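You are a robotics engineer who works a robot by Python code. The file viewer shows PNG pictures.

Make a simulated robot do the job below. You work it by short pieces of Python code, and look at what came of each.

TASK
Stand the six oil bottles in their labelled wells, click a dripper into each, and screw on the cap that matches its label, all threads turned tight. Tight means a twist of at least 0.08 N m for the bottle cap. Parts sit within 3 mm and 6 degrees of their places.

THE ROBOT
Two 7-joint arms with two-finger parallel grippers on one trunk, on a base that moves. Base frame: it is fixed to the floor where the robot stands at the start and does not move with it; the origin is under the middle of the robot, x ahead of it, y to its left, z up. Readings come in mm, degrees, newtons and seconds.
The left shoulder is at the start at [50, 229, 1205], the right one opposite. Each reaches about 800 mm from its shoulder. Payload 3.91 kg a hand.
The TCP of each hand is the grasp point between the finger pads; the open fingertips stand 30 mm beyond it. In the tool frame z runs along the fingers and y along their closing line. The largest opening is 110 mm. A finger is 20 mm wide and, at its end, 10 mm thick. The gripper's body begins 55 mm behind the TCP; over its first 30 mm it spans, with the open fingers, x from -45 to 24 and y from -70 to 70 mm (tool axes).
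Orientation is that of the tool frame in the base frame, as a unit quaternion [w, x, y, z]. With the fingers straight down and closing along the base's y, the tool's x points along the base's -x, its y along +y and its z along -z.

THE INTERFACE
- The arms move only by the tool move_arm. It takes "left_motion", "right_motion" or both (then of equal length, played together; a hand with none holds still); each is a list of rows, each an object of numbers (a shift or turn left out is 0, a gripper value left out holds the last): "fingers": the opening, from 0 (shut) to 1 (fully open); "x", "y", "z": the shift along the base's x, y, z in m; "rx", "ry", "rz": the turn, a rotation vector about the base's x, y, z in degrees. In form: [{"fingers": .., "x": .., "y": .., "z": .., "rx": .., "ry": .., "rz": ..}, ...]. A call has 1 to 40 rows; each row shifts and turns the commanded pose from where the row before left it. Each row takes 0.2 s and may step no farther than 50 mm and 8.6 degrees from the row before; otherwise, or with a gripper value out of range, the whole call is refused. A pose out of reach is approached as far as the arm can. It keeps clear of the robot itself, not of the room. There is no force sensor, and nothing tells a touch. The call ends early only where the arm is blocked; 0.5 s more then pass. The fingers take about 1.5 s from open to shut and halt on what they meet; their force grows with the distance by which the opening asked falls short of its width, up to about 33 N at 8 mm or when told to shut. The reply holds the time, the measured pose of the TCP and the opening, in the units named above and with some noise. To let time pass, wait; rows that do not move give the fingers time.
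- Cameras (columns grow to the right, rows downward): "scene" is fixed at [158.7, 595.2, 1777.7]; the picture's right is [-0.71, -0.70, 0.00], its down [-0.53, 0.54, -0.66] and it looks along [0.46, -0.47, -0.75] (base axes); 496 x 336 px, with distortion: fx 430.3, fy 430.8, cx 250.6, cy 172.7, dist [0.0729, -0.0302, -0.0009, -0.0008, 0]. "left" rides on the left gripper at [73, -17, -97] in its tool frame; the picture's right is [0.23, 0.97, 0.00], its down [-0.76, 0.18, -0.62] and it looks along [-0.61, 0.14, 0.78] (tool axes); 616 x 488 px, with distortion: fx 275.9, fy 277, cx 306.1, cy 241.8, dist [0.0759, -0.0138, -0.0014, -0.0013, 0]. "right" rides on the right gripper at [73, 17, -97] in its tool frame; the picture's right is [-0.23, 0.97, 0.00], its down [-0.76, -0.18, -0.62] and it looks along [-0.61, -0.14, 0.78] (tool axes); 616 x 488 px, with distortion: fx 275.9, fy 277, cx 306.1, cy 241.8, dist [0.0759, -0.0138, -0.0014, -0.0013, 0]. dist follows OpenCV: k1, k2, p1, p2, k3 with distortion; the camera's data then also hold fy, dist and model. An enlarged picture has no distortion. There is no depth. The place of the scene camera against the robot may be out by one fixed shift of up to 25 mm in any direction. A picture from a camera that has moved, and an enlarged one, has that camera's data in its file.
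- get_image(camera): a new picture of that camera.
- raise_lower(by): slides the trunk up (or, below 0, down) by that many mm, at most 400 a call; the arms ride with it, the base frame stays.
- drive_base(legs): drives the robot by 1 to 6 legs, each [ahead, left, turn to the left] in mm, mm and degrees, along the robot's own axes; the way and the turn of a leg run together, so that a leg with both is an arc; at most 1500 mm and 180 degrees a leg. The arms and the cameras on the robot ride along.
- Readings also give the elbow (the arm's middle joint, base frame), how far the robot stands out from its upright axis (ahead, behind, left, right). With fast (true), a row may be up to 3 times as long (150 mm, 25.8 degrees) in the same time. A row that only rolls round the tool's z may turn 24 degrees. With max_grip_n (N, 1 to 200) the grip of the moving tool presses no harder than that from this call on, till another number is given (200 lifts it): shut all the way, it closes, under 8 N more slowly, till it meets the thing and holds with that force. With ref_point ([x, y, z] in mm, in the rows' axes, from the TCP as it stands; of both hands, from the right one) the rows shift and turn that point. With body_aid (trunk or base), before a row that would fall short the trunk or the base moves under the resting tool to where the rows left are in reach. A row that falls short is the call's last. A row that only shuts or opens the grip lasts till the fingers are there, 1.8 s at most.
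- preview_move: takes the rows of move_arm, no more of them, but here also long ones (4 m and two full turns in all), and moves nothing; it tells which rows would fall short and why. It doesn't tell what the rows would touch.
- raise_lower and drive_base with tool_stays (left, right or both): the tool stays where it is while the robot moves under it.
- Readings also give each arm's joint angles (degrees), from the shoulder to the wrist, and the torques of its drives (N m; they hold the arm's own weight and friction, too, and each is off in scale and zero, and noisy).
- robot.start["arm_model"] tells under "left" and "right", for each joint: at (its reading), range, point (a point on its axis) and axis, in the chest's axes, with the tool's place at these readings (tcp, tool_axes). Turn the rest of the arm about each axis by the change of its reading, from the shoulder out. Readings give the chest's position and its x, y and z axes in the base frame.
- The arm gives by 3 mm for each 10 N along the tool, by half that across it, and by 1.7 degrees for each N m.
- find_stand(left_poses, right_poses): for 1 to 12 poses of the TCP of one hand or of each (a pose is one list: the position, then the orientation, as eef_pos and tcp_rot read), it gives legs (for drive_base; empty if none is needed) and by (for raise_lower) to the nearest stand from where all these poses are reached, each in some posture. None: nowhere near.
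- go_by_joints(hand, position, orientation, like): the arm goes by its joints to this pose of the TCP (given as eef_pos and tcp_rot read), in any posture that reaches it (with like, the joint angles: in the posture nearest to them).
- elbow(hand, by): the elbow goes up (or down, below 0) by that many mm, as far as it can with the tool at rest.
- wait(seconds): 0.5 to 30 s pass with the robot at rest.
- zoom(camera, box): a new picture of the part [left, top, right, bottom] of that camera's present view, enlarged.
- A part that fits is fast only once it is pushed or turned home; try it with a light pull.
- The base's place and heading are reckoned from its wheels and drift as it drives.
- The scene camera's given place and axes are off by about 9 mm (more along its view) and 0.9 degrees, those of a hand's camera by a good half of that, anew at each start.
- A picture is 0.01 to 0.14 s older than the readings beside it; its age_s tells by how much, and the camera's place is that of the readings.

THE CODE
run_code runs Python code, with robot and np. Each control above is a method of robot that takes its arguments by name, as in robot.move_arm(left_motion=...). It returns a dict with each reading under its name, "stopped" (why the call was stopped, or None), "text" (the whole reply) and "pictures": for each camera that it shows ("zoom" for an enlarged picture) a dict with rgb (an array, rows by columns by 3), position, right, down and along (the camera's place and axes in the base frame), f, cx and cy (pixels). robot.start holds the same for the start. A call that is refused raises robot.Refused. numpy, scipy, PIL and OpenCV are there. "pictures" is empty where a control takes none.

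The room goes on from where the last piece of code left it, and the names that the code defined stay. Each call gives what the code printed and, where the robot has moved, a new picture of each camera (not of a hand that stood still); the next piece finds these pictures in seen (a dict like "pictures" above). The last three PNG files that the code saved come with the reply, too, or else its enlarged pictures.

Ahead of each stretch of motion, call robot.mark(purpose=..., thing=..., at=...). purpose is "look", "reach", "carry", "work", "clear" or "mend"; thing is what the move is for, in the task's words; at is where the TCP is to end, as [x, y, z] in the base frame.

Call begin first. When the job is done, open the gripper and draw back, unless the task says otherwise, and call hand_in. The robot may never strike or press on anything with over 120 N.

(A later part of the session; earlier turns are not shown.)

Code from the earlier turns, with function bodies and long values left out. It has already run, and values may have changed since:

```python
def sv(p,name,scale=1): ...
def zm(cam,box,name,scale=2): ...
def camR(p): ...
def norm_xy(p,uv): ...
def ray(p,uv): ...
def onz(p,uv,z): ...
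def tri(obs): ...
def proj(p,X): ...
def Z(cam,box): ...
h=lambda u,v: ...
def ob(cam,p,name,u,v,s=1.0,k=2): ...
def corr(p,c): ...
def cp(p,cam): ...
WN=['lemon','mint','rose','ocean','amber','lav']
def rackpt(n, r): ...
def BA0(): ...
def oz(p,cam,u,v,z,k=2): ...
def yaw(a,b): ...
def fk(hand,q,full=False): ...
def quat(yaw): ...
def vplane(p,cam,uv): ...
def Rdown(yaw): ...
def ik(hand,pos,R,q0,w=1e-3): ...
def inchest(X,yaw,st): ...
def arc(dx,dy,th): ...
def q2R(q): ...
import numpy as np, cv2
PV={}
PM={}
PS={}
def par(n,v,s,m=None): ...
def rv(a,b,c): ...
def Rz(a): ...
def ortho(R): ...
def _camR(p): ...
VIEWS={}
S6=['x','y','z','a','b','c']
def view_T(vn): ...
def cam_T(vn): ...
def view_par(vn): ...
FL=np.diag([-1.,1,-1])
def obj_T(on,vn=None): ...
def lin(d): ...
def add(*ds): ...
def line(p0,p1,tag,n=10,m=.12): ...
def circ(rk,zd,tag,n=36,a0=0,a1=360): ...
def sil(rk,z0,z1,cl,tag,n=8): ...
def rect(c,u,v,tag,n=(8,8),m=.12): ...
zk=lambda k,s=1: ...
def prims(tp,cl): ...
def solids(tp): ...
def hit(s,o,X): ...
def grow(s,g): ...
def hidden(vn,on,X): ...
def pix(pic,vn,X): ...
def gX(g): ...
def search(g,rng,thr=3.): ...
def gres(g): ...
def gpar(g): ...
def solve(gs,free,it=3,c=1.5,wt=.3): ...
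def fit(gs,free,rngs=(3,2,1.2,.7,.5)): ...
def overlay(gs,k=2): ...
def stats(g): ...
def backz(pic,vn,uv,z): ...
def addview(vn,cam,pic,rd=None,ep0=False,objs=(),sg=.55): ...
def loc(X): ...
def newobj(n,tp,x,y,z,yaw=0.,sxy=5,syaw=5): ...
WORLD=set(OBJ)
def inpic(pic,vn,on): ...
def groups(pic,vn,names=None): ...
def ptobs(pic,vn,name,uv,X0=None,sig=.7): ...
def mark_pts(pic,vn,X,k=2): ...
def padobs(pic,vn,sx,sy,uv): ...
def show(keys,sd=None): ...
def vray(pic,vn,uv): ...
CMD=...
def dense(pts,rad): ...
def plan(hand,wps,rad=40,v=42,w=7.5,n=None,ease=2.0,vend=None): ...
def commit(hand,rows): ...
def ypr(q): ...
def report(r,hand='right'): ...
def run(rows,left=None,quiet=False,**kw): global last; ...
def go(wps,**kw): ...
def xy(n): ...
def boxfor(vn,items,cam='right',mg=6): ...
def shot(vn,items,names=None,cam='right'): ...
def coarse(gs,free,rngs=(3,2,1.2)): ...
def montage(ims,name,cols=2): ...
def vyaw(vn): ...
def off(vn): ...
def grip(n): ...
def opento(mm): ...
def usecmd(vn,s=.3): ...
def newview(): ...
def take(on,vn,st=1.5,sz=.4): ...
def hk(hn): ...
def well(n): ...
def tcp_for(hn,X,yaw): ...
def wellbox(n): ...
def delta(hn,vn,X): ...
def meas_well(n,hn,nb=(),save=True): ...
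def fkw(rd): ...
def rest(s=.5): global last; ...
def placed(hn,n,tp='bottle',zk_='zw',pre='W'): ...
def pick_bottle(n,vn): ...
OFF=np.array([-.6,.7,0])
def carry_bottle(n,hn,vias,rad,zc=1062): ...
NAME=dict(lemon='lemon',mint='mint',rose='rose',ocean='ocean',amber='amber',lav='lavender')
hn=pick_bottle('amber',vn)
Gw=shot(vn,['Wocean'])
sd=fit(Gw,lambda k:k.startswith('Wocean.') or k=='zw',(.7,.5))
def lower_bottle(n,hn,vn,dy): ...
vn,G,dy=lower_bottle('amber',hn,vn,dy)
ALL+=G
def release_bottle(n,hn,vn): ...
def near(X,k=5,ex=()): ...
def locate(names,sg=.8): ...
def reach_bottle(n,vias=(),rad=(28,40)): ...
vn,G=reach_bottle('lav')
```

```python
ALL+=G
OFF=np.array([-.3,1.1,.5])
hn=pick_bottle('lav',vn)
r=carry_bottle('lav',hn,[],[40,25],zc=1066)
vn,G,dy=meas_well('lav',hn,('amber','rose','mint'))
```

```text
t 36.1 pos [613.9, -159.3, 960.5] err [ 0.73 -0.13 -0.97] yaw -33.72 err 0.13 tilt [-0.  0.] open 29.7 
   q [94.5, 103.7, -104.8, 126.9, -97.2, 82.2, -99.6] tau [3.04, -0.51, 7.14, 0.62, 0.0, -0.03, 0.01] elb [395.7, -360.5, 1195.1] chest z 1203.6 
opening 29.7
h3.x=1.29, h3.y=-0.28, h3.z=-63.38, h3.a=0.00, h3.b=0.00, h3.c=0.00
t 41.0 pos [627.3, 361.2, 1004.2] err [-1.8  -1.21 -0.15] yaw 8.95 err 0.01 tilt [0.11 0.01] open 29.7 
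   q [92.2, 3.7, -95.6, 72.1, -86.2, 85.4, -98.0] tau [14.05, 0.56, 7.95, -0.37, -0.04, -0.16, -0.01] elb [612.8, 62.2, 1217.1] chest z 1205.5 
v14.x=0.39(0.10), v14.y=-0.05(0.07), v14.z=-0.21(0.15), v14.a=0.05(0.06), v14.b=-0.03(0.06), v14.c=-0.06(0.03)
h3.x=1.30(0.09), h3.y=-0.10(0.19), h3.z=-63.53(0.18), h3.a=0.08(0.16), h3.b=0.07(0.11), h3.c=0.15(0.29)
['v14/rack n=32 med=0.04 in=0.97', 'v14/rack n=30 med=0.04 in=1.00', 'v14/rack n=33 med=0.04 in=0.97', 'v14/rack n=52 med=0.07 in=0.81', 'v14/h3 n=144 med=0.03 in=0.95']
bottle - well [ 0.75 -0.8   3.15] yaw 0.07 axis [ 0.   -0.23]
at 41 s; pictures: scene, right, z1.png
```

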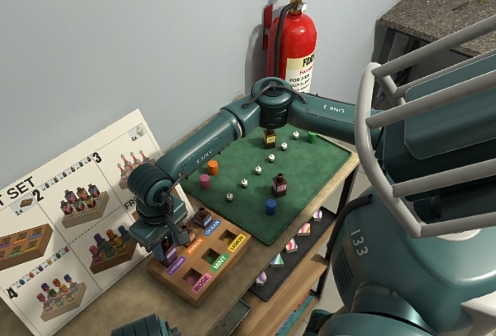

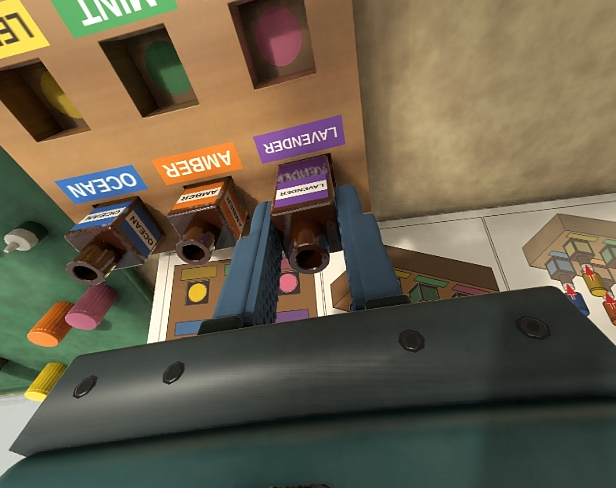

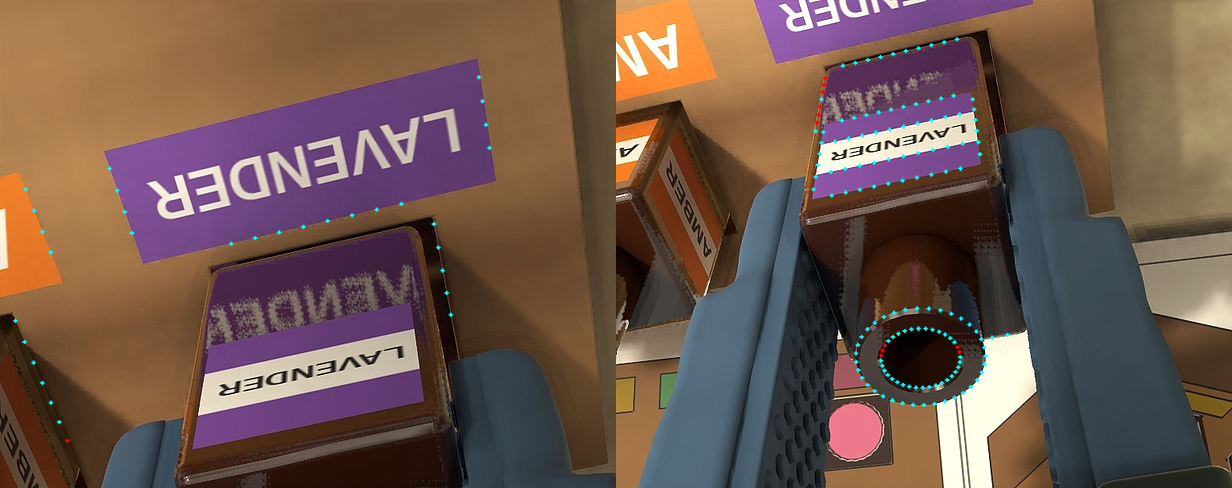

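```python
def inl(gs): return sum(int((np.abs(gres(g))*g['sig']/g['ppm']<.25).sum()) for g in gs if len(g['m']))
def multistart(gs,keys,starts,free,rngs=(1.5,1,.6)):
    ks=[k for k in PV if free(k)]; base={k:PV[k] for k in ks}; res=[]
    for s in starts:
        PV.update(base)
        for k,v in zip(keys,s): PV[k]=base[k]+v
        fit(gs,free,rngs); res.append((inl(gs),{k:PV[k] for k in ks}))
    res.sort(key=lambda a:-a[0]); PV.update(res[0][1]); return [a[0] for a in res]
FKO=np.array([-.7,1.4,1.2])
def fkinit(vn):
    V=VIEWS[vn]; e=fkw(V['rd'])+FKO-V['cmd']['p']
    for k,v in zip('xyz',e): PV[vn+'.'+k]=v
    return e
ST5=[(0,0),(2.2,0),(-2.2,0),(0,2.2),(0,-2.2)]
def meas_well(n,hn,nb=(),save=True):
    vn=newview(); usecmd(vn,1.); e=fkinit(vn); Gr=[]
    for m in(n,)+tuple(nb): Gr+=shot(vn,[wellbox(m)],['rack'])
    Gh=shot(vn,[hn])
    sc=multistart(Gr,[vn+'.x',vn+'.y'],ST5,lambda k:k.startswith(vn+'.') and k[-1] in 'xyz'); coarse(Gh,lambda k:k.startswith(hn+'.'),(1.5,1))
    sd=fit(Gr+Gh,lambda k:k.startswith(vn+'.') or k.startswith(hn+'.'),(.7,.5))
    t,R=obj_T(hn,vn); dy=(np.degrees(np.arctan2(R[1,0],R[0,0]))-PV['rack.c']+45)%90-45
    print('fk says',e,sc);show([vn+'.'+k for k in S6],sd);show(hk(hn),sd);print([stats(g) for g in Gr+Gh]); print('bottle - well',t-well(n),'yaw %.2f'%dy,'axis',np.degrees(R[:2,2]))
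    if save: montage([overlay([Gr[0]],1),overlay(Gh,1)],'z1.png')
    return vn,Gr+Gh,dy
vn,G,dy=meas_well('lav',hn,('amber','rose','mint'))
```

```text
fk says [-2.4  -0.89  0.05] [206, 206, 131, 128, 109]
v15.x=-2.09(0.09), v15.y=-0.47(0.07), v15.z=-0.58(0.11), v15.a=-0.02(0.05), v15.b=-0.01(0.06), v15.c=-0.05(0.03)
h3.x=1.30(0.09), h3.y=-0.11(0.19), h3.z=-63.53(0.18), h3.a=0.08(0.16), h3.b=0.07(0.11), h3.c=0.15(0.29)
['v15/rack n=48 med=0.02 in=0.98', 'v15/rack n=53 med=0.01 in=0.98', 'v15/rack n=48 med=0.13 in=0.92', 'v15/rack n=68 med=0.03 in=1.00', 'v15/h3 n=144 med=0.03 in=0.95']
bottle - well [-1.75 -1.31  2.77] yaw 0.08 axis [ 0.02 -0.16]
at 41 s; pictures: z1.png
```

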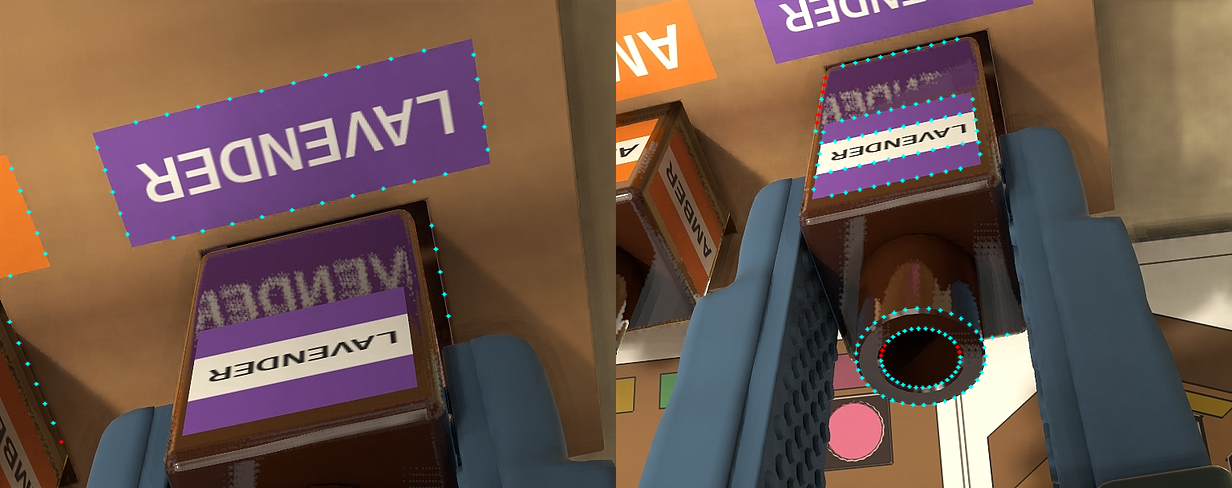

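```python
ALL+=G
def nbs(n): return [m for m in WN if m!=n and abs(WN.index(m)%3-WN.index(n)%3)<2 and (WN.index(m)//3<=WN.index(n)//3)][:3]
def rackerr(hn,vn,n): return Rz(-PV['rack.c'])@(obj_T(hn,vn)[0]-well(n))
def seat_bottle(n,hn,vn,dy):
    for i in range(2):
        e=rackerr(hn,vn,n)
        if np.abs(e[:2]).max()<.85: break
        d=delta(hn,vn,well(n)+[0,0,1.5]); d[:2]*=.75; d[2]=min(d[2],0)
        run([dict(x=d[0]/1e3,y=d[1]/1e3,z=d[2]/1e3)])
        vn,G,dy=meas_well(n,hn,nbs(n)); ALL.extend(G)
    e=rackerr(hn,vn,n); assert np.abs(e[:2]).max()<1.,e
    W=well(n); d=delta(hn,vn,[W[0],W[1],PV['zw']-.8]); d[:2]*=.6; c=CMD['right']
    tau0=np.array(last['right_joint torques']); m=c['p']+[d[0],d[1],-1.5]
    r=go([(*m,c['yaw']-dy*.5,0),(*(c['p']+d),c['yaw']-dy*.5,0)],rad=2,v=8,ease=1.5)
    print('dtau',np.array(r['right_joint torques'])-tau0)
    return meas_well(n,hn,nbs(n))
vn,G,dy=seat_bottle('lav',hn,vn,dy)
```

```text
t 41.4 pos [628.4, 362.3, 1002.5] err [-2.01 -1.09 -0.58] yaw 8.83 err -0.10 tilt [-0.  0.] open 29.7 
   q [92.1, 3.3, -95.6, 71.3, -86.2, 85.4, -98.4] tau [14.0, 0.22, 8.12, -0.14, -0.02, -0.04, 0.0] elb [609.8, 62.4, 1213.2] chest z 1205.5 
fk says [-2.56  0.02  0.78] [209, 153, 125, 124, 112]
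v16.x=-1.76(0.09), v16.y=0.01(0.07), v16.z=0.09(0.12), v16.a=-0.00(0.06), v16.b=-0.00(0.06), v16.c=-0.04(0.03)
h3.x=1.27(0.09), h3.y=-0.29(0.18), h3.z=-63.55(0.18), h3.a=-0.08(0.15), h3.b=0.11(0.12), h3.c=-0.00(0.28)
['v16/rack n=57 med=0.01 in=1.00', 'v16/rack n=70 med=0.05 in=1.00', 'v16/rack n=44 med=0.10 in=0.86', 'v16/rack n=54 med=0.01 in=1.00', 'v16/h3 n=144 med=0.03 in=0.92']
bottle - well [-0.09 -0.09  2.16] yaw -0.12 axis [0.03 0.06]
t 42.7 pos [628.9, 361.9, 979.2] err [-1.57 -1.54  0.07] yaw 8.95 err -0.05 tilt [0.11 0.01] open 29.7 
   q [90.0, 3.1, -96.9, 70.9, -87.7, 83.4, -98.4] tau [13.53, 0.28, 7.64, -0.03, -0.04, -0.26, -0.01] elb [609.5, 64.7, 1205.9] chest z 1205.6 
dtau [-0.47  0.06 -0.48  0.11 -0.02 -0.22 -0.01]
fk says [-2.41 -0.1   2.01] [184, 118, 113, 107, 104]
v17.x=-1.93(0.07), v17.y=-0.16(0.05), v17.z=1.00(0.11), v17.a=-0.00(0.05), v17.b=-0.03(0.06), v17.c=-0.07(0.03)
h3.x=1.35(0.12), h3.y=-0.38(0.21), h3.z=-63.46(0.18), h3.a=-0.16(0.18), h3.b=-0.02(0.15), h3.c=-0.04(0.31)
['v17/rack n=50 med=0.02 in=0.92', 'v17/rack n=58 med=0.05 in=1.00', 'v17/rack n=47 med=0.09 in=0.89', 'v17/rack n=51 med=0.01 in=0.98', 'v17/h3 n=128 med=0.02 in=0.96']
bottle - well [ -0.12  -0.26 -20.8 ] yaw -0.14 axis [-0.1   0.09]
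at 43 s; pictures: scene, right, z1.png
```

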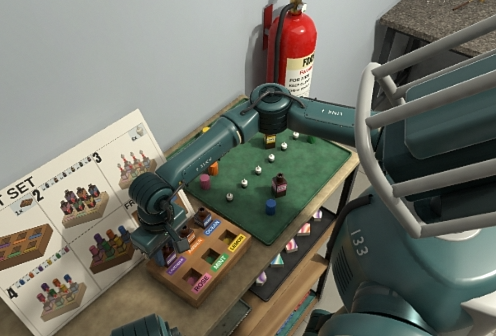

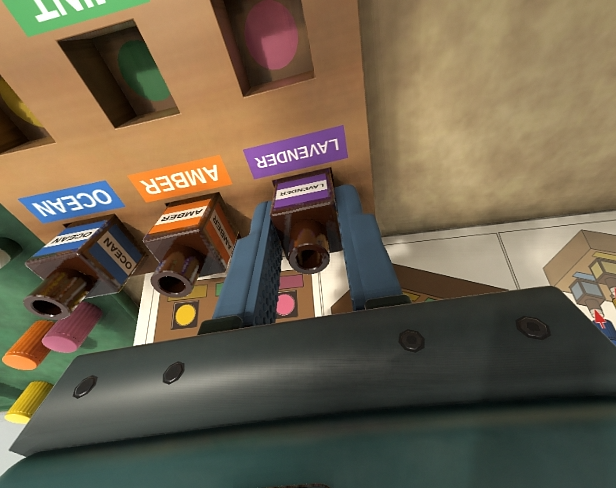

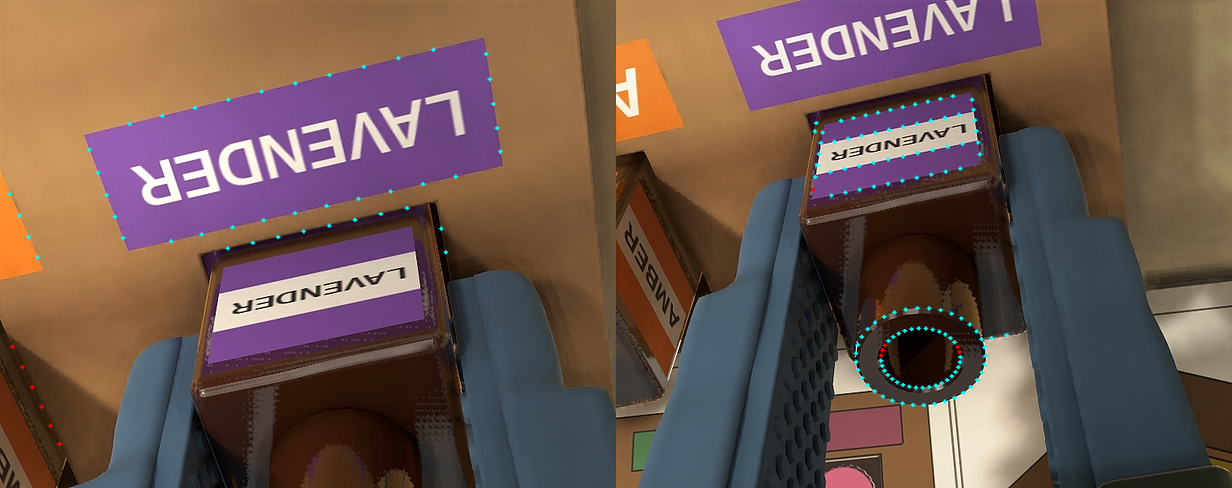

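```python
ALL+=G
release_bottle('lav',hn,vn)
vn,G=reach_bottle('lemon')
```

```text
t 48.0 pos [745.0, -91.9, 963.1] err [ 1.62 -1.3   1.63] yaw -29.18 err 0.23 tilt [ 0.16 -0.28] open 52.8 
   q [88.0, 75.8, -97.5, 99.9, -92.1, 80.5, -103.6] tau [8.22, 0.67, 8.57, 0.42, 0.02, -0.12, -0.01] elb [529.2, -294.4, 1201.7] chest z 1208.0 
v18.x=0.71(0.06), v18.y=0.51(0.06), v18.z=2.11(0.09), v18.a=0.03(0.04), v18.b=0.03(0.05), v18.c=-0.05(0.03)
['v18/Blemon n=162 med=0.03 in=0.98', 'v18/d5 n=58 med=0.05 in=1.00', 'v18/d4 n=58 med=0.03 in=0.98', 'v18/d6 n=53 med=0.04 in=1.00']
in hand [ -0.56  -1.2  -65.11]
at 48 s; pictures: scene, right, z1.png
```

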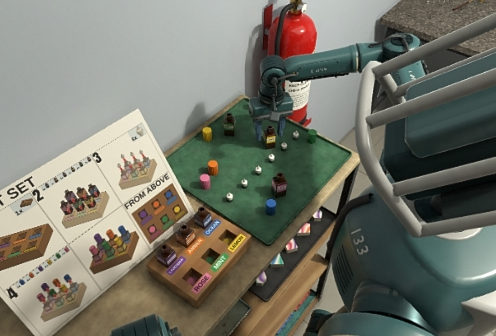

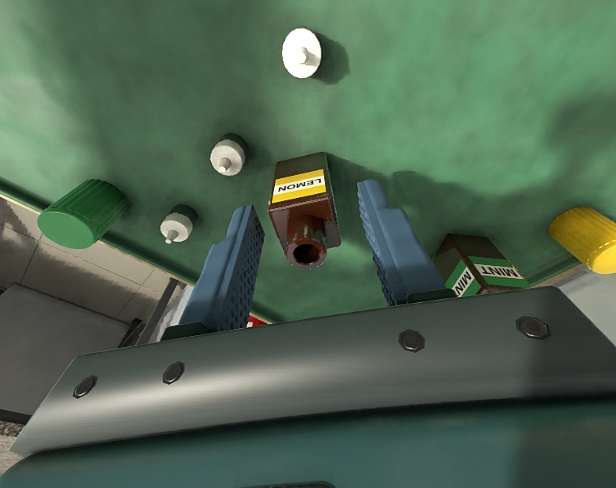

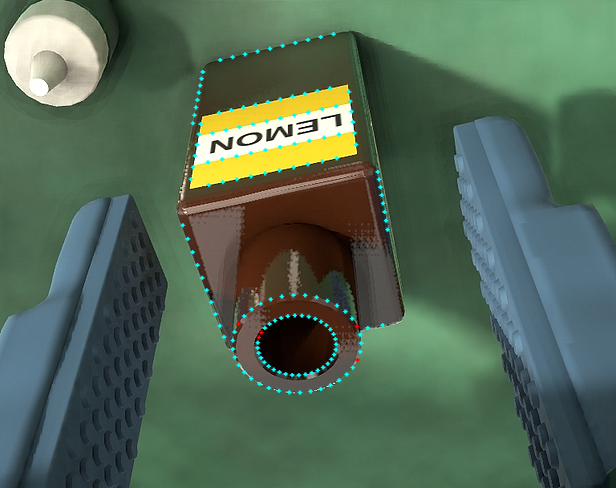

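```python
ALL+=G
OFF=np.array([-.6,.6,.2])
hn=pick_bottle('lemon',vn)
r=carry_bottle('lemon',hn,[],[45,35],zc=1052)
vn,G,dy=meas_well('lemon',hn,('mint','rose','amber'))
```

```text
t 49.8 pos [745.2, -91.9, 963.2] err [ 1.82 -1.3   1.73] yaw -29.29 err 0.12 tilt [-0.08  0.14] open 29.6 
   q [88.0, 75.5, -97.5, 99.6, -92.1, 81.0, -103.7] tau [8.58, 0.75, 8.35, 0.38, 0.0, -0.05, 0.01] elb [529.2, -294.7, 1201.5] chest z 1208.0 
opening 29.6
h4.x=-0.56, h4.y=-0.28, h4.z=-65.11, h4.a=0.00, h4.b=0.00, h4.c=0.00
t 53.6 pos [578.2, 228.9, 1007.6] err [-1.08 -0.46  1.23] yaw 8.95 err 0.01 tilt [-0.11 -0.01] open 29.6 
   q [94.4, 27.3, -96.1, 109.8, -87.8, 85.0, -84.0] tau [12.12, 0.3, 8.43, 0.21, -0.05, -0.1, 0.03] elb [634.3, -63.1, 1225.1] chest z 1204.1 
fk says [-1.42  0.92  2.5 ] [236, 236, 236, 140, 127]
v19.x=-1.70(0.07), v19.y=0.56(0.06), v19.z=1.39(0.11), v19.a=-0.03(0.05), v19.b=-0.02(0.05), v19.c=0.02(0.02)
h4.x=-0.67(0.09), h4.y=-0.23(0.14), h4.z=-65.18(0.19), h4.a=0.02(0.12), h4.b=0.06(0.11), h4.c=-0.01(0.26)
['v19/rack n=49 med=0.02 in=1.00', 'v19/rack n=82 med=0.02 in=1.00', 'v19/rack n=82 med=0.03 in=1.00', 'v19/rack n=23 med=0.03 in=1.00', 'v19/h4 n=144 med=0.03 in=0.96']
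bottle - well [-1.11 -0.22  5.11] yaw 0.04 axis [-0.02  0.18]
at 54 s; pictures: scene, right, z1.png
```

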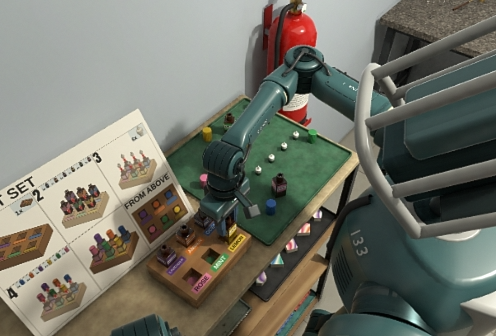

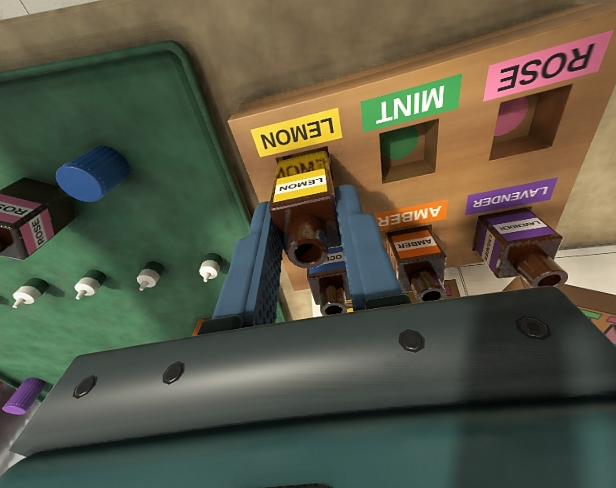

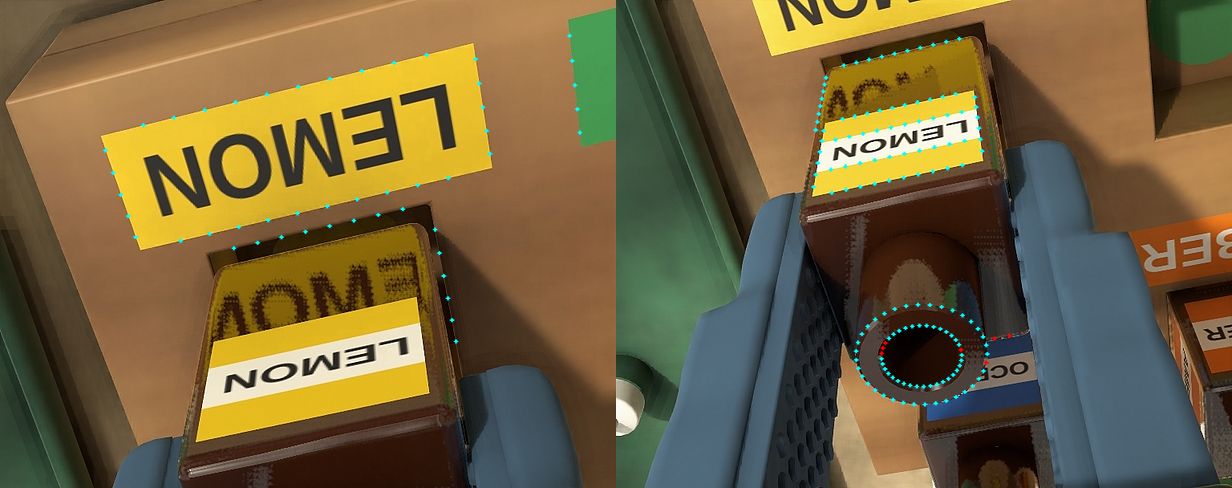

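```python
ALL+=G
vn,G,dy=seat_bottle('lemon',hn,vn,dy)
tt,tR=view_T(vn)
hz=Z('scene',[170,130,280,240])
def wire(pic,vn_,segs,k=2,im=None,col=(255,0,0)):
    if im is None: im=cv2.resize(pic['rgb'],None,fx=k,fy=k,interpolation=cv2.INTER_CUBIC)
    for a,b in segs:
        u=(pix(pic,vn_,np.array([a,b],float))[0]+.5)*k-.5; cv2.line(im,tuple(int(x*16) for x in u[0]),tuple(int(x*16) for x in u[1]),col,1,cv2.LINE_AA,4)
    return im
def boxsegs(t,R,lo,hi):
    C={(i,j,k):t+R@[(lo,hi)[i][0],(lo,hi)[j][1],(lo,hi)[k][2]] for i in(0,1) for j in(0,1) for k in(0,1)}
    return [(C[a],C[b]) for a in C for b in C if a<b and sum(abs(x-y) for x,y in zip(a,b))==1]
hz=Z('scene',[180,150,275,235])
sv(wire(hz,'sc',boxsegs(tt,tR,[-45,-70,-85],[24,70,-55]),3),'z2.png')
```

```text
t 54.1 pos [579.0, 228.4, 1004.0] err [-1.11 -1.12  1.24] yaw 8.95 err 0.01 tilt [-0.11 -0.01] open 29.6 
   q [94.0, 27.3, -96.4, 109.6, -88.2, 84.7, -84.2] tau [12.0, 0.66, 8.64, 0.2, -0.05, -0.15, -0.01] elb [634.8, -63.7, 1222.9] chest z 1204.1 
fk says [-1.42  0.64  2.14] [132, 78, 75, 74, 68]
v20.x=-1.23(0.09), v20.y=0.43(0.07), v20.z=1.50(0.13), v20.a=-0.00(0.06), v20.b=-0.00(0.06), v20.c=0.05(0.04)
h4.x=-0.67(0.09), h4.y=-0.19(0.14), h4.z=-65.21(0.18), h4.a=0.05(0.12), h4.b=0.08(0.11), h4.c=0.01(0.26)
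['v20/rack n=49 med=0.02 in=1.00', 'v20/rack n=83 med=0.02 in=1.00', 'v20/h4 n=144 med=0.03 in=0.96']
bottle - well [ 0.13 -0.13  1.59] yaw 0.09 axis [0.05 0.13]
t 55.5 pos [579.0, 229.1, 982.0] err [-1.03 -0.5   2.63] yaw 8.95 err 0.06 tilt [-0.01  0.11] open 29.6 
   q [91.6, 27.6, -98.0, 109.5, -91.0, 82.6, -84.4] tau [10.74, 0.79, 6.6, 0.0, -0.25, 0.51, 0.03] elb [638.2, -64.8, 1211.4] chest z 1204.2 
dtau [-1.26  0.13 -2.04 -0.2  -0.2   0.66  0.04]
fk says [-0.48 -1.16  2.62] [124, 124, 71, 71, 68]
v21.x=-0.87(0.07), v21.y=-0.57(0.06), v21.z=2.34(0.12), v21.a=0.02(0.06), v21.b=0.00(0.06), v21.c=0.03(0.04)
h4.x=-0.60(0.11), h4.y=-0.23(0.20), h4.z=-65.09(0.19), h4.a=-0.00(0.17), h4.b=-0.06(0.15), h4.c=-0.02(0.30)
['v21/rack n=46 med=0.03 in=1.00', 'v21/rack n=79 med=0.02 in=1.00', 'v21/h4 n=128 med=0.02 in=0.94']
bottle - well [  0.43  -0.83 -20.85] yaw 0.05 axis [-0.05 -0.05]
at 56 s; pictures: scene, right, z1.png, z2.png
```

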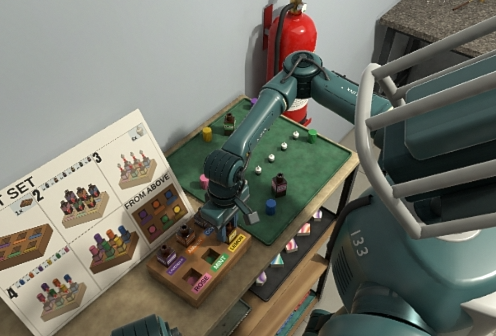

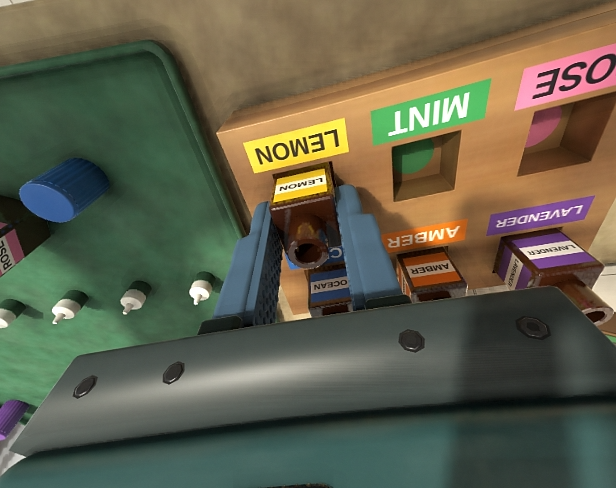

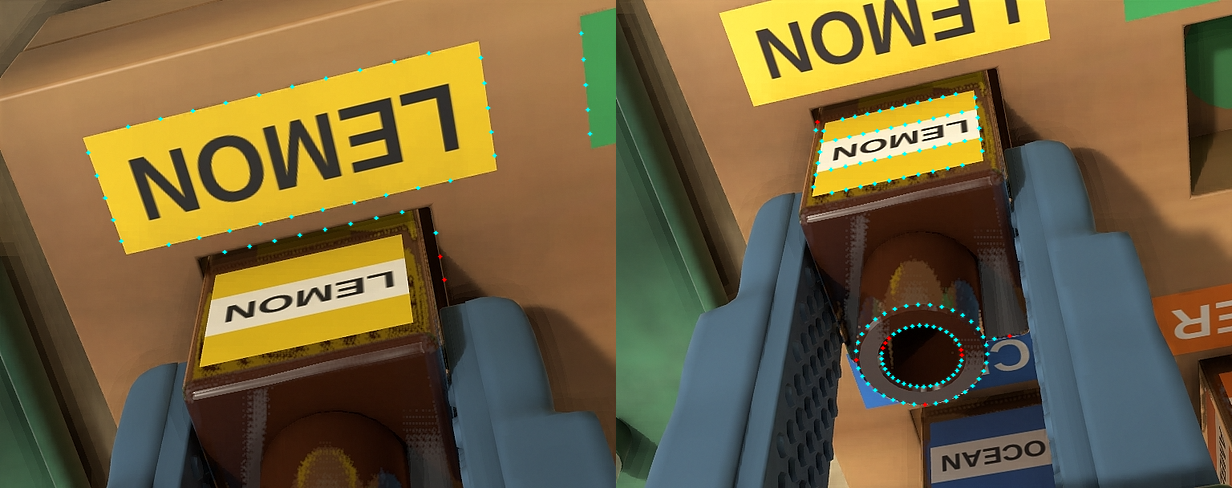

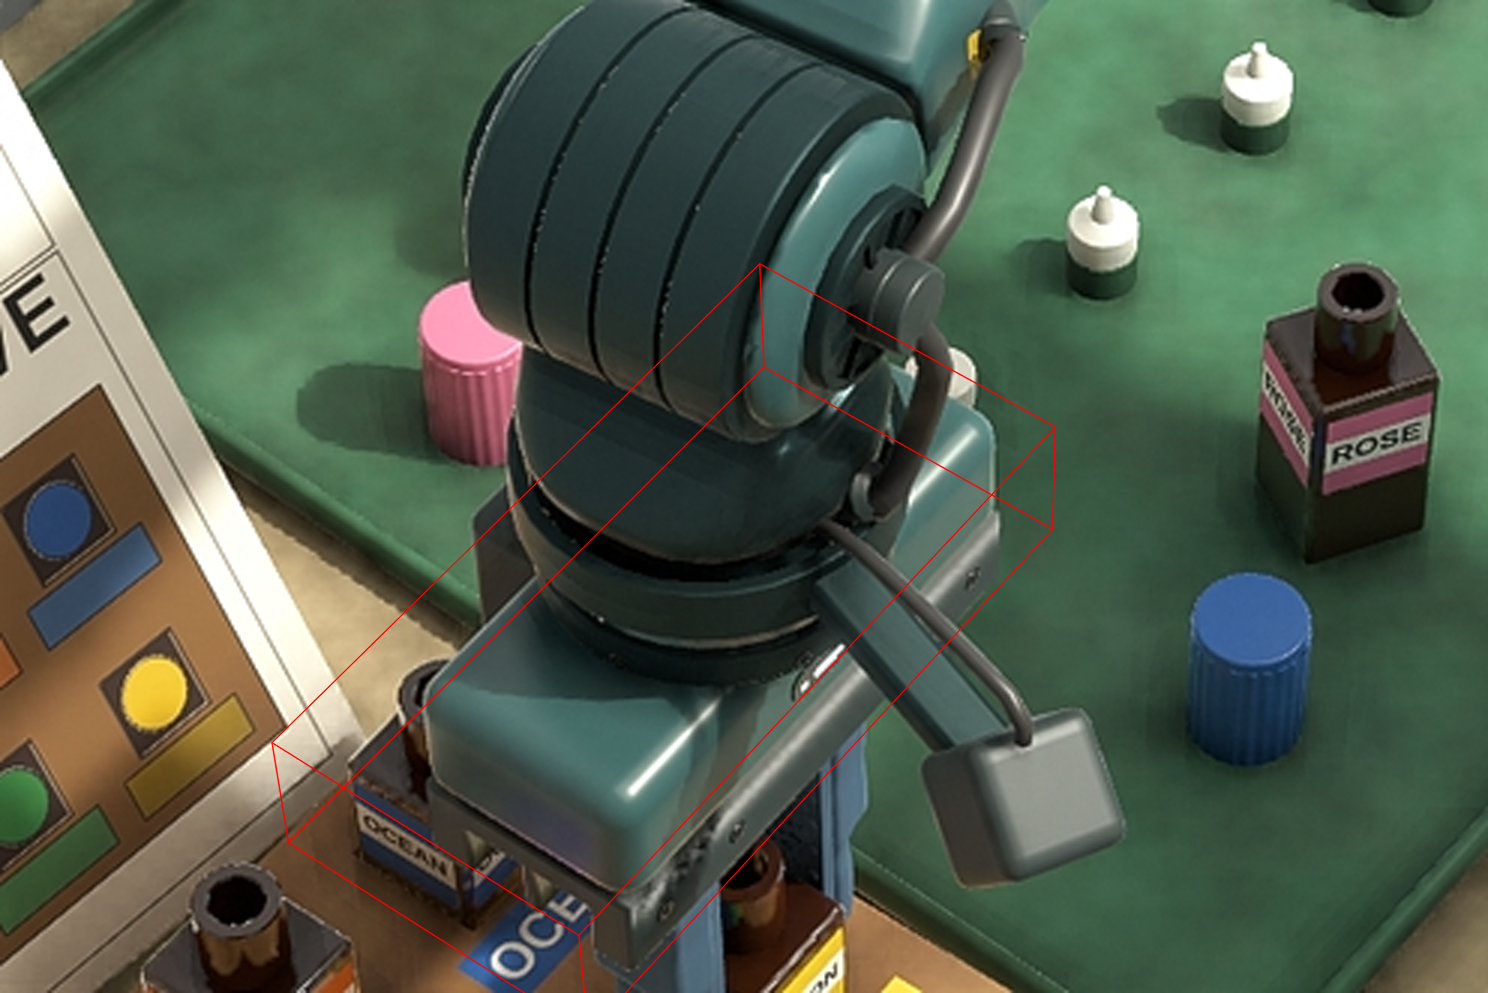

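```python
ALL+=G
release_bottle('lemon',hn,vn)
vn,G=reach_bottle('mint')
```

```text
t 60.2 pos [863.3, -50.1, 961.4] err [ 0.89 -3.46 -0.07] yaw -50.16 err 0.11 tilt [-0.  0.] open 51.7 
   q [87.7, 52.3, -97.5, 63.0, -87.0, 81.0, -96.6] tau [12.53, 0.06, 7.41, -0.22, 0.01, -0.17, -0.02] elb [603.1, -195.3, 1197.5] chest z 1208.1 
v22.x=1.03(0.13), v22.y=-1.41(0.06), v22.z=-0.09(0.13), v22.a=-0.04(0.06), v22.b=0.01(0.05), v22.c=-0.01(0.07)
['v22/Bmint n=162 med=0.03 in=0.96', 'v22/Clemon n=72 med=0.03 in=1.00', 'v22/Clav n=0 med=0.00 in=0.00', 'v22/Camber n=0 med=0.00 in=0.00']
in hand [ -1.97   0.15 -62.9 ]
at 60 s; pictures: scene, right, z1.png
```

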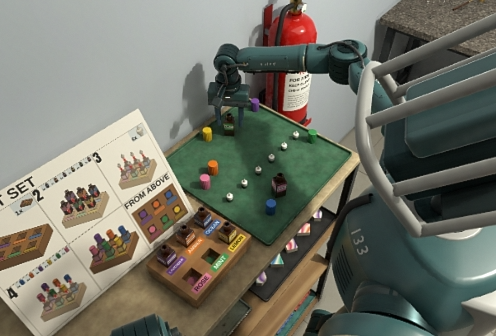

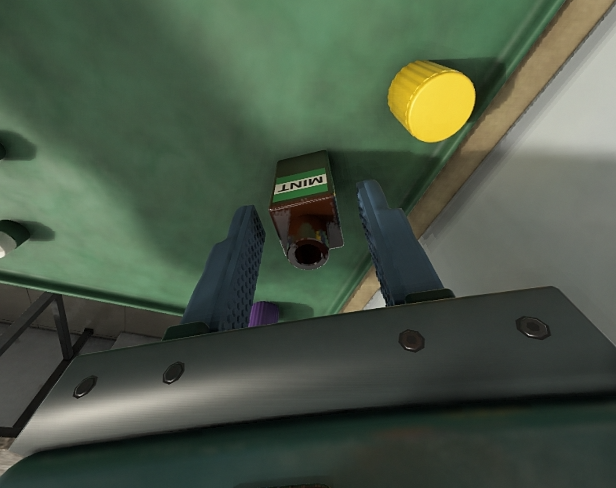

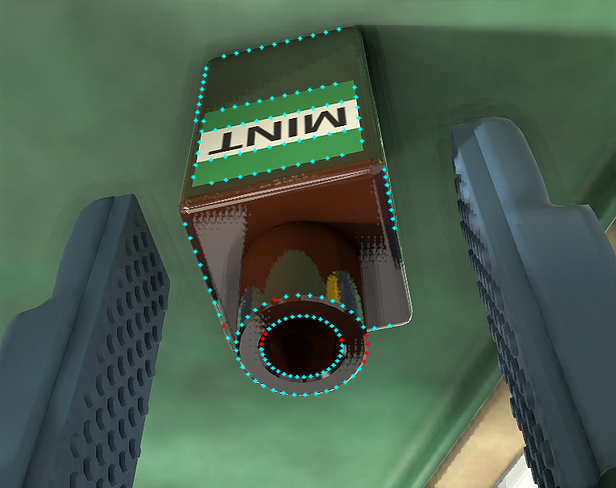

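```python
ALL+=G
OFF=np.array([-1.2,.6,.6])
hn=pick_bottle('mint',vn)
r=carry_bottle('mint',hn,[],[45,25],zc=1066)
def nbs(n): return [m for m in WN if m!=n and WN.index(m)//3<=WN.index(n)//3 and (abs(WN.index(m)%3-WN.index(n)%3)<2 or WN.index(n)<3)][:3]
vn,G,dy=meas_well('mint',hn,nbs('mint'))
```

```text
t 62.1 pos [863.6, -49.9, 961.3] err [ 1.19 -3.26 -0.17] yaw -50.16 err 0.11 tilt [-0.05 -0.1 ] open 29.5 
   q [87.7, 52.3, -97.5, 62.9, -87.1, 81.0, -96.6] tau [12.9, 0.47, 7.3, -0.17, -0.01, -0.03, 0.01] elb [603.1, -195.3, 1197.5] chest z 1208.1 
opening 29.5
h5.x=-1.97, h5.y=-0.28, h5.z=-62.90, h5.a=0.00, h5.b=0.00, h5.c=0.00
t 66.6 pos [572.8, 290.9, 1003.8] err [1.17 0.   0.03] yaw 8.72 err -0.22 tilt [0.1  0.24] open 29.5 
   q [94.2, 15.9, -96.3, 98.2, -86.5, 84.2, -84.1] tau [12.55, 0.21, 8.59, 0.09, -0.06, -0.13, 0.04] elb [629.8, 0.5, 1224.0] chest z 1203.6 
fk says [1.2  1.61 2.64] [169, 109, 106, 100, 96]
v23.x=1.11(0.08), v23.y=1.93(0.07), v23.z=1.72(0.08), v23.a=-0.02(0.05), v23.b=0.00(0.07), v23.c=0.00(0.02)
h5.x=-2.26(0.09), h5.y=-0.28(0.15), h5.z=-62.82(0.18), h5.a=-0.02(0.13), h5.b=0.21(0.12), h5.c=0.06(0.26)
['v23/rack n=59 med=0.02 in=0.92', 'v23/rack n=53 med=0.03 in=0.89', 'v23/rack n=68 med=0.02 in=1.00', 'v23/h5 n=145 med=0.03 in=0.95']
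bottle - well [1.84 1.31 5.21] yaw -0.14 axis [0.37 0.04]
at 67 s; pictures: scene, right, z1.png
```

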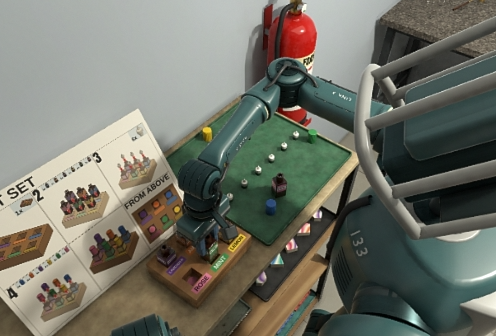

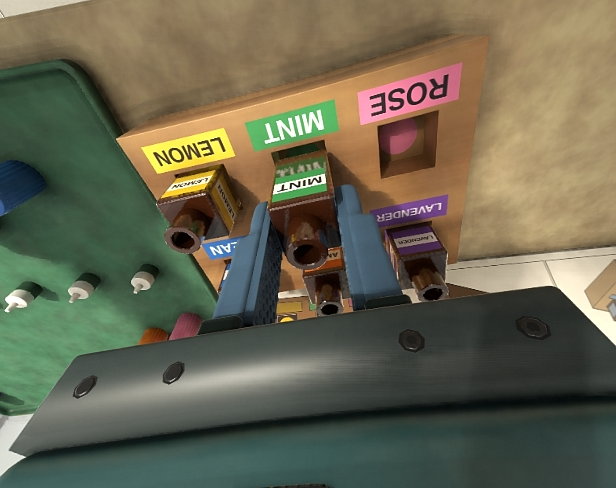

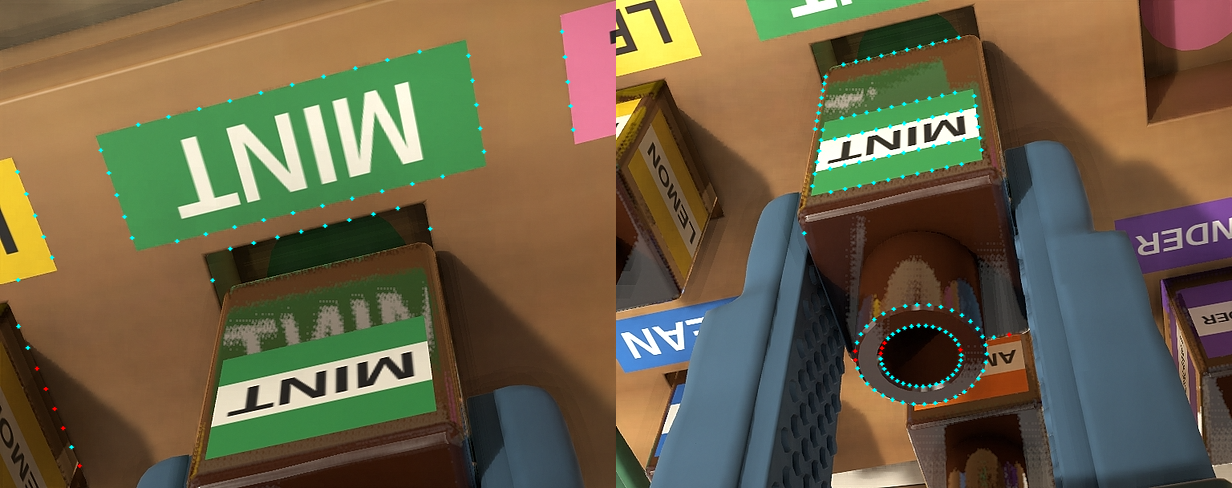

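```python
ALL+=G
vn,G,dy=seat_bottle('mint',hn,vn,dy)
```

```text
t 67.0 pos [571.0, 290.0, 1000.9] err [0.75 0.09 0.84] yaw 8.83 err -0.10 tilt [0.11 0.12] open 29.5 
   q [93.9, 16.1, -96.6, 98.7, -86.9, 83.9, -83.7] tau [12.68, 0.69, 8.76, 0.01, -0.05, -0.12, 0.02] elb [632.8, -5.5, 1223.1] chest z 1203.6 
fk says [1.37 0.9  2.68] [177, 175, 109, 103, 100]
v24.x=0.94(0.08), v24.y=1.23(0.07), v24.z=1.67(0.07), v24.a=-0.04(0.05), v24.b=0.00(0.07), v24.c=0.00(0.02)
h5.x=-2.24(0.09), h5.y=-0.21(0.17), h5.z=-62.80(0.18), h5.a=0.03(0.14), h5.b=0.19(0.11), h5.c=0.11(0.27)
['v24/rack n=63 med=0.02 in=0.90', 'v24/rack n=53 med=0.02 in=0.92', 'v24/rack n=72 med=0.02 in=0.99', 'v24/h5 n=145 med=0.03 in=0.91']
bottle - well [ 0.31 -0.33  1.47] yaw -0.07 axis [0.34 0.  ]
t 68.3 pos [571.0, 288.5, 978.7] err [ 0.94 -1.61  1.91] yaw 8.72 err -0.25 tilt [-0.03  0.34] open 29.5 
   q [91.8, 15.9, -98.2, 98.6, -89.3, 82.0, -83.5] tau [11.92, 0.53, 7.1, 0.23, -0.03, -0.26, 0.04] elb [632.4, -5.0, 1209.1] chest z 1203.7 
dtau [-0.76 -0.16 -1.66  0.22  0.02 -0.14  0.02]
fk says [0.85 0.54 3.89] [168, 168, 107, 102, 93]
v25.x=0.48(0.05), v25.y=0.58(0.05), v25.z=2.51(0.06), v25.a=-0.00(0.05), v25.b=-0.02(0.06), v25.c=-0.01(0.02)
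h5.x=-2.17(0.11), h5.y=-0.31(0.21), h5.z=-62.74(0.19), h5.a=-0.05(0.18), h5.b=0.07(0.15), h5.c=0.08(0.30)
['v25/rack n=58 med=0.02 in=0.93', 'v25/rack n=52 med=0.03 in=0.96', 'v25/rack n=67 med=0.02 in=1.00', 'v25/h5 n=129 med=0.02 in=0.94']
bottle - well [ -0.32  -0.9  -20.89] yaw -0.13 axis [0.28 0.11]
at 68 s; pictures: scene, right, z1.png
```

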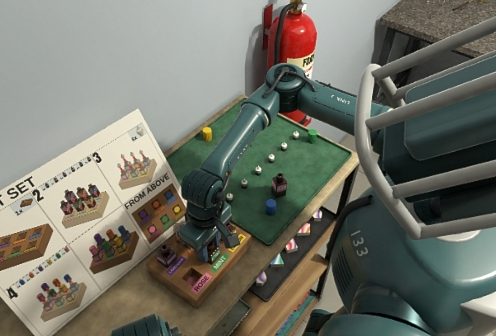

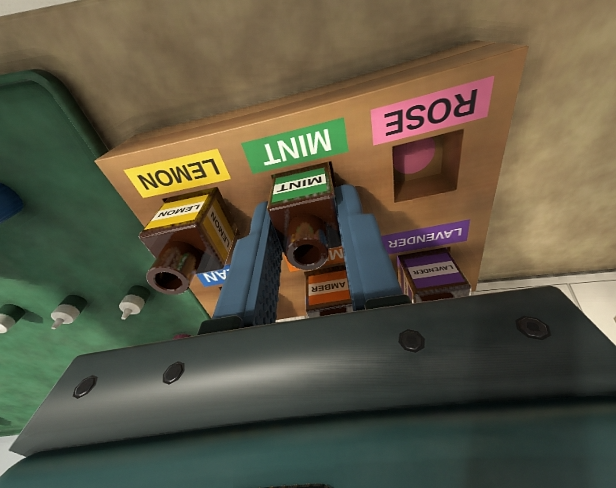

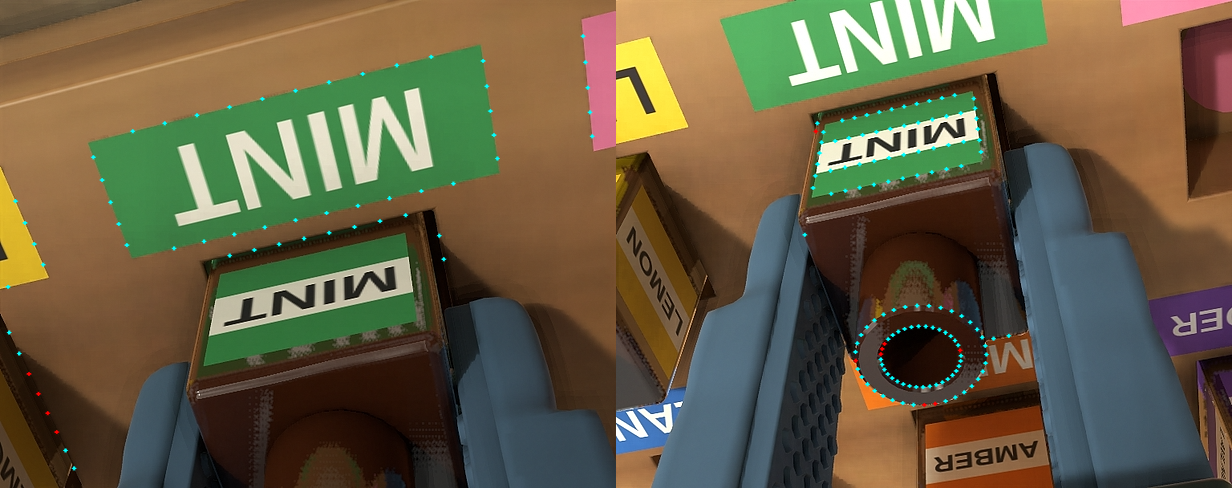

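```python
ALL+=G
release_bottle('mint',hn,vn)
vn,G=reach_bottle('rose')
```

```text
t 72.1 pos [601.4, 23.0, 962.2] err [-1.73  0.21  0.73] yaw -23.54 err -0.20 tilt [0.14 0.09] open 52.4 
   q [90.1, 69.1, -101.9, 130.2, -97.5, 80.8, -72.1] tau [7.7, 0.1, 6.89, 0.86, -0.03, -0.02, 0.04] elb [552.8, -267.5, 1201.1] chest z 1204.0 
v26.x=-1.67(0.07), v26.y=1.51(0.06), v26.z=0.30(0.08), v26.a=0.05(0.05), v26.b=0.04(0.04), v26.c=0.02(0.03)
['v26/Brose n=162 med=0.03 in=0.95', 'v26/Cocean n=72 med=0.04 in=0.96', 'v26/d3 n=16 med=0.02 in=1.00', 'v26/d2 n=10 med=0.06 in=1.00', 'v26/d4 n=0 med=0.00 in=0.00']
in hand [  2.04  -0.97 -63.3 ]
at 72 s; pictures: scene, right, z1.png
```

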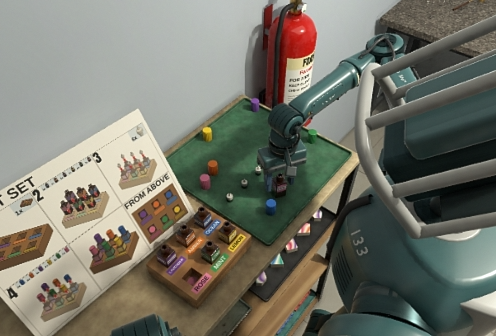

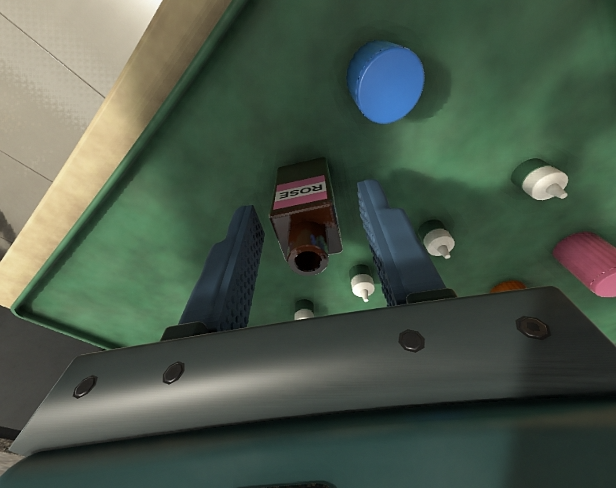

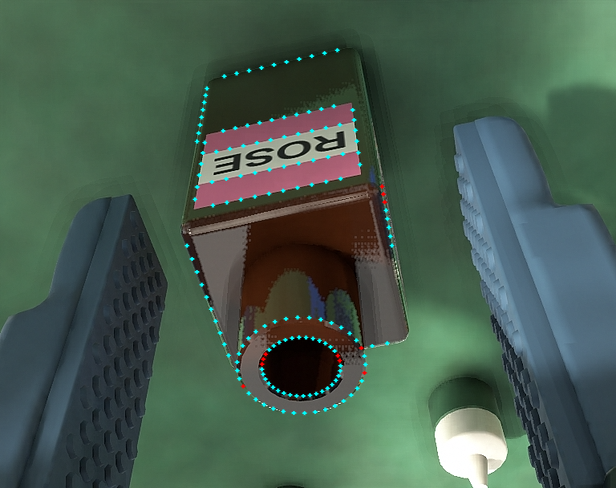

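```python
ALL+=G
OFF=np.array([-1.5,.2,.6])
hn=pick_bottle('rose',vn)
r=carry_bottle('rose',hn,[],[40,25],zc=1066)
vn,G,dy=meas_well('rose',hn,nbs('rose'))
```

```text
t 73.9 pos [601.6, 22.8, 962.3] err [-1.53  0.01  0.83] yaw -23.43 err -0.09 tilt [ 0.22 -0.05] open 29.7 
   q [90.1, 69.2, -101.8, 130.2, -97.6, 80.8, -72.2] tau [7.84, 0.21, 6.87, 0.77, 0.0, -0.04, 0.01] elb [552.8, -267.5, 1201.1] chest z 1204.0 
opening 29.7
h6.x=2.04, h6.y=-0.28, h6.z=-63.30, h6.a=0.00, h6.b=0.00, h6.c=0.00
t 77.7 pos [558.7, 350.5, 1004.7] err [ 0.37 -1.49  0.53] yaw 8.60 err -0.33 tilt [0.22 0.13] open 29.6 
   q [93.8, 4.7, -96.1, 86.6, -85.9, 84.3, -84.4] tau [12.69, 0.11, 8.26, 0.02, -0.08, -0.17, 0.04] elb [611.4, 54.7, 1222.7] chest z 1203.5 
fk says [ 0.7  -0.41  1.49] [166, 166, 106, 103, 95]
v27.x=0.79(0.09), v27.y=0.15(0.06), v27.z=0.70(0.14), v27.a=-0.02(0.05), v27.b=-0.02(0.06), v27.c=0.03(0.03)
h6.x=1.79(0.10), h6.y=-0.28(0.15), h6.z=-63.44(0.19), h6.a=-0.07(0.13), h6.b=-0.00(0.12), h6.c=0.06(0.28)
['v27/rack n=58 med=0.03 in=0.95', 'v27/rack n=57 med=0.01 in=1.00', 'v27/rack n=63 med=0.02 in=0.95', 'v27/h6 n=144 med=0.03 in=0.94']
bottle - well [2.02 0.15 3.97] yaw -0.21 axis [ 0.01 -0.15]
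at 78 s; pictures: scene, right, z1.png
```

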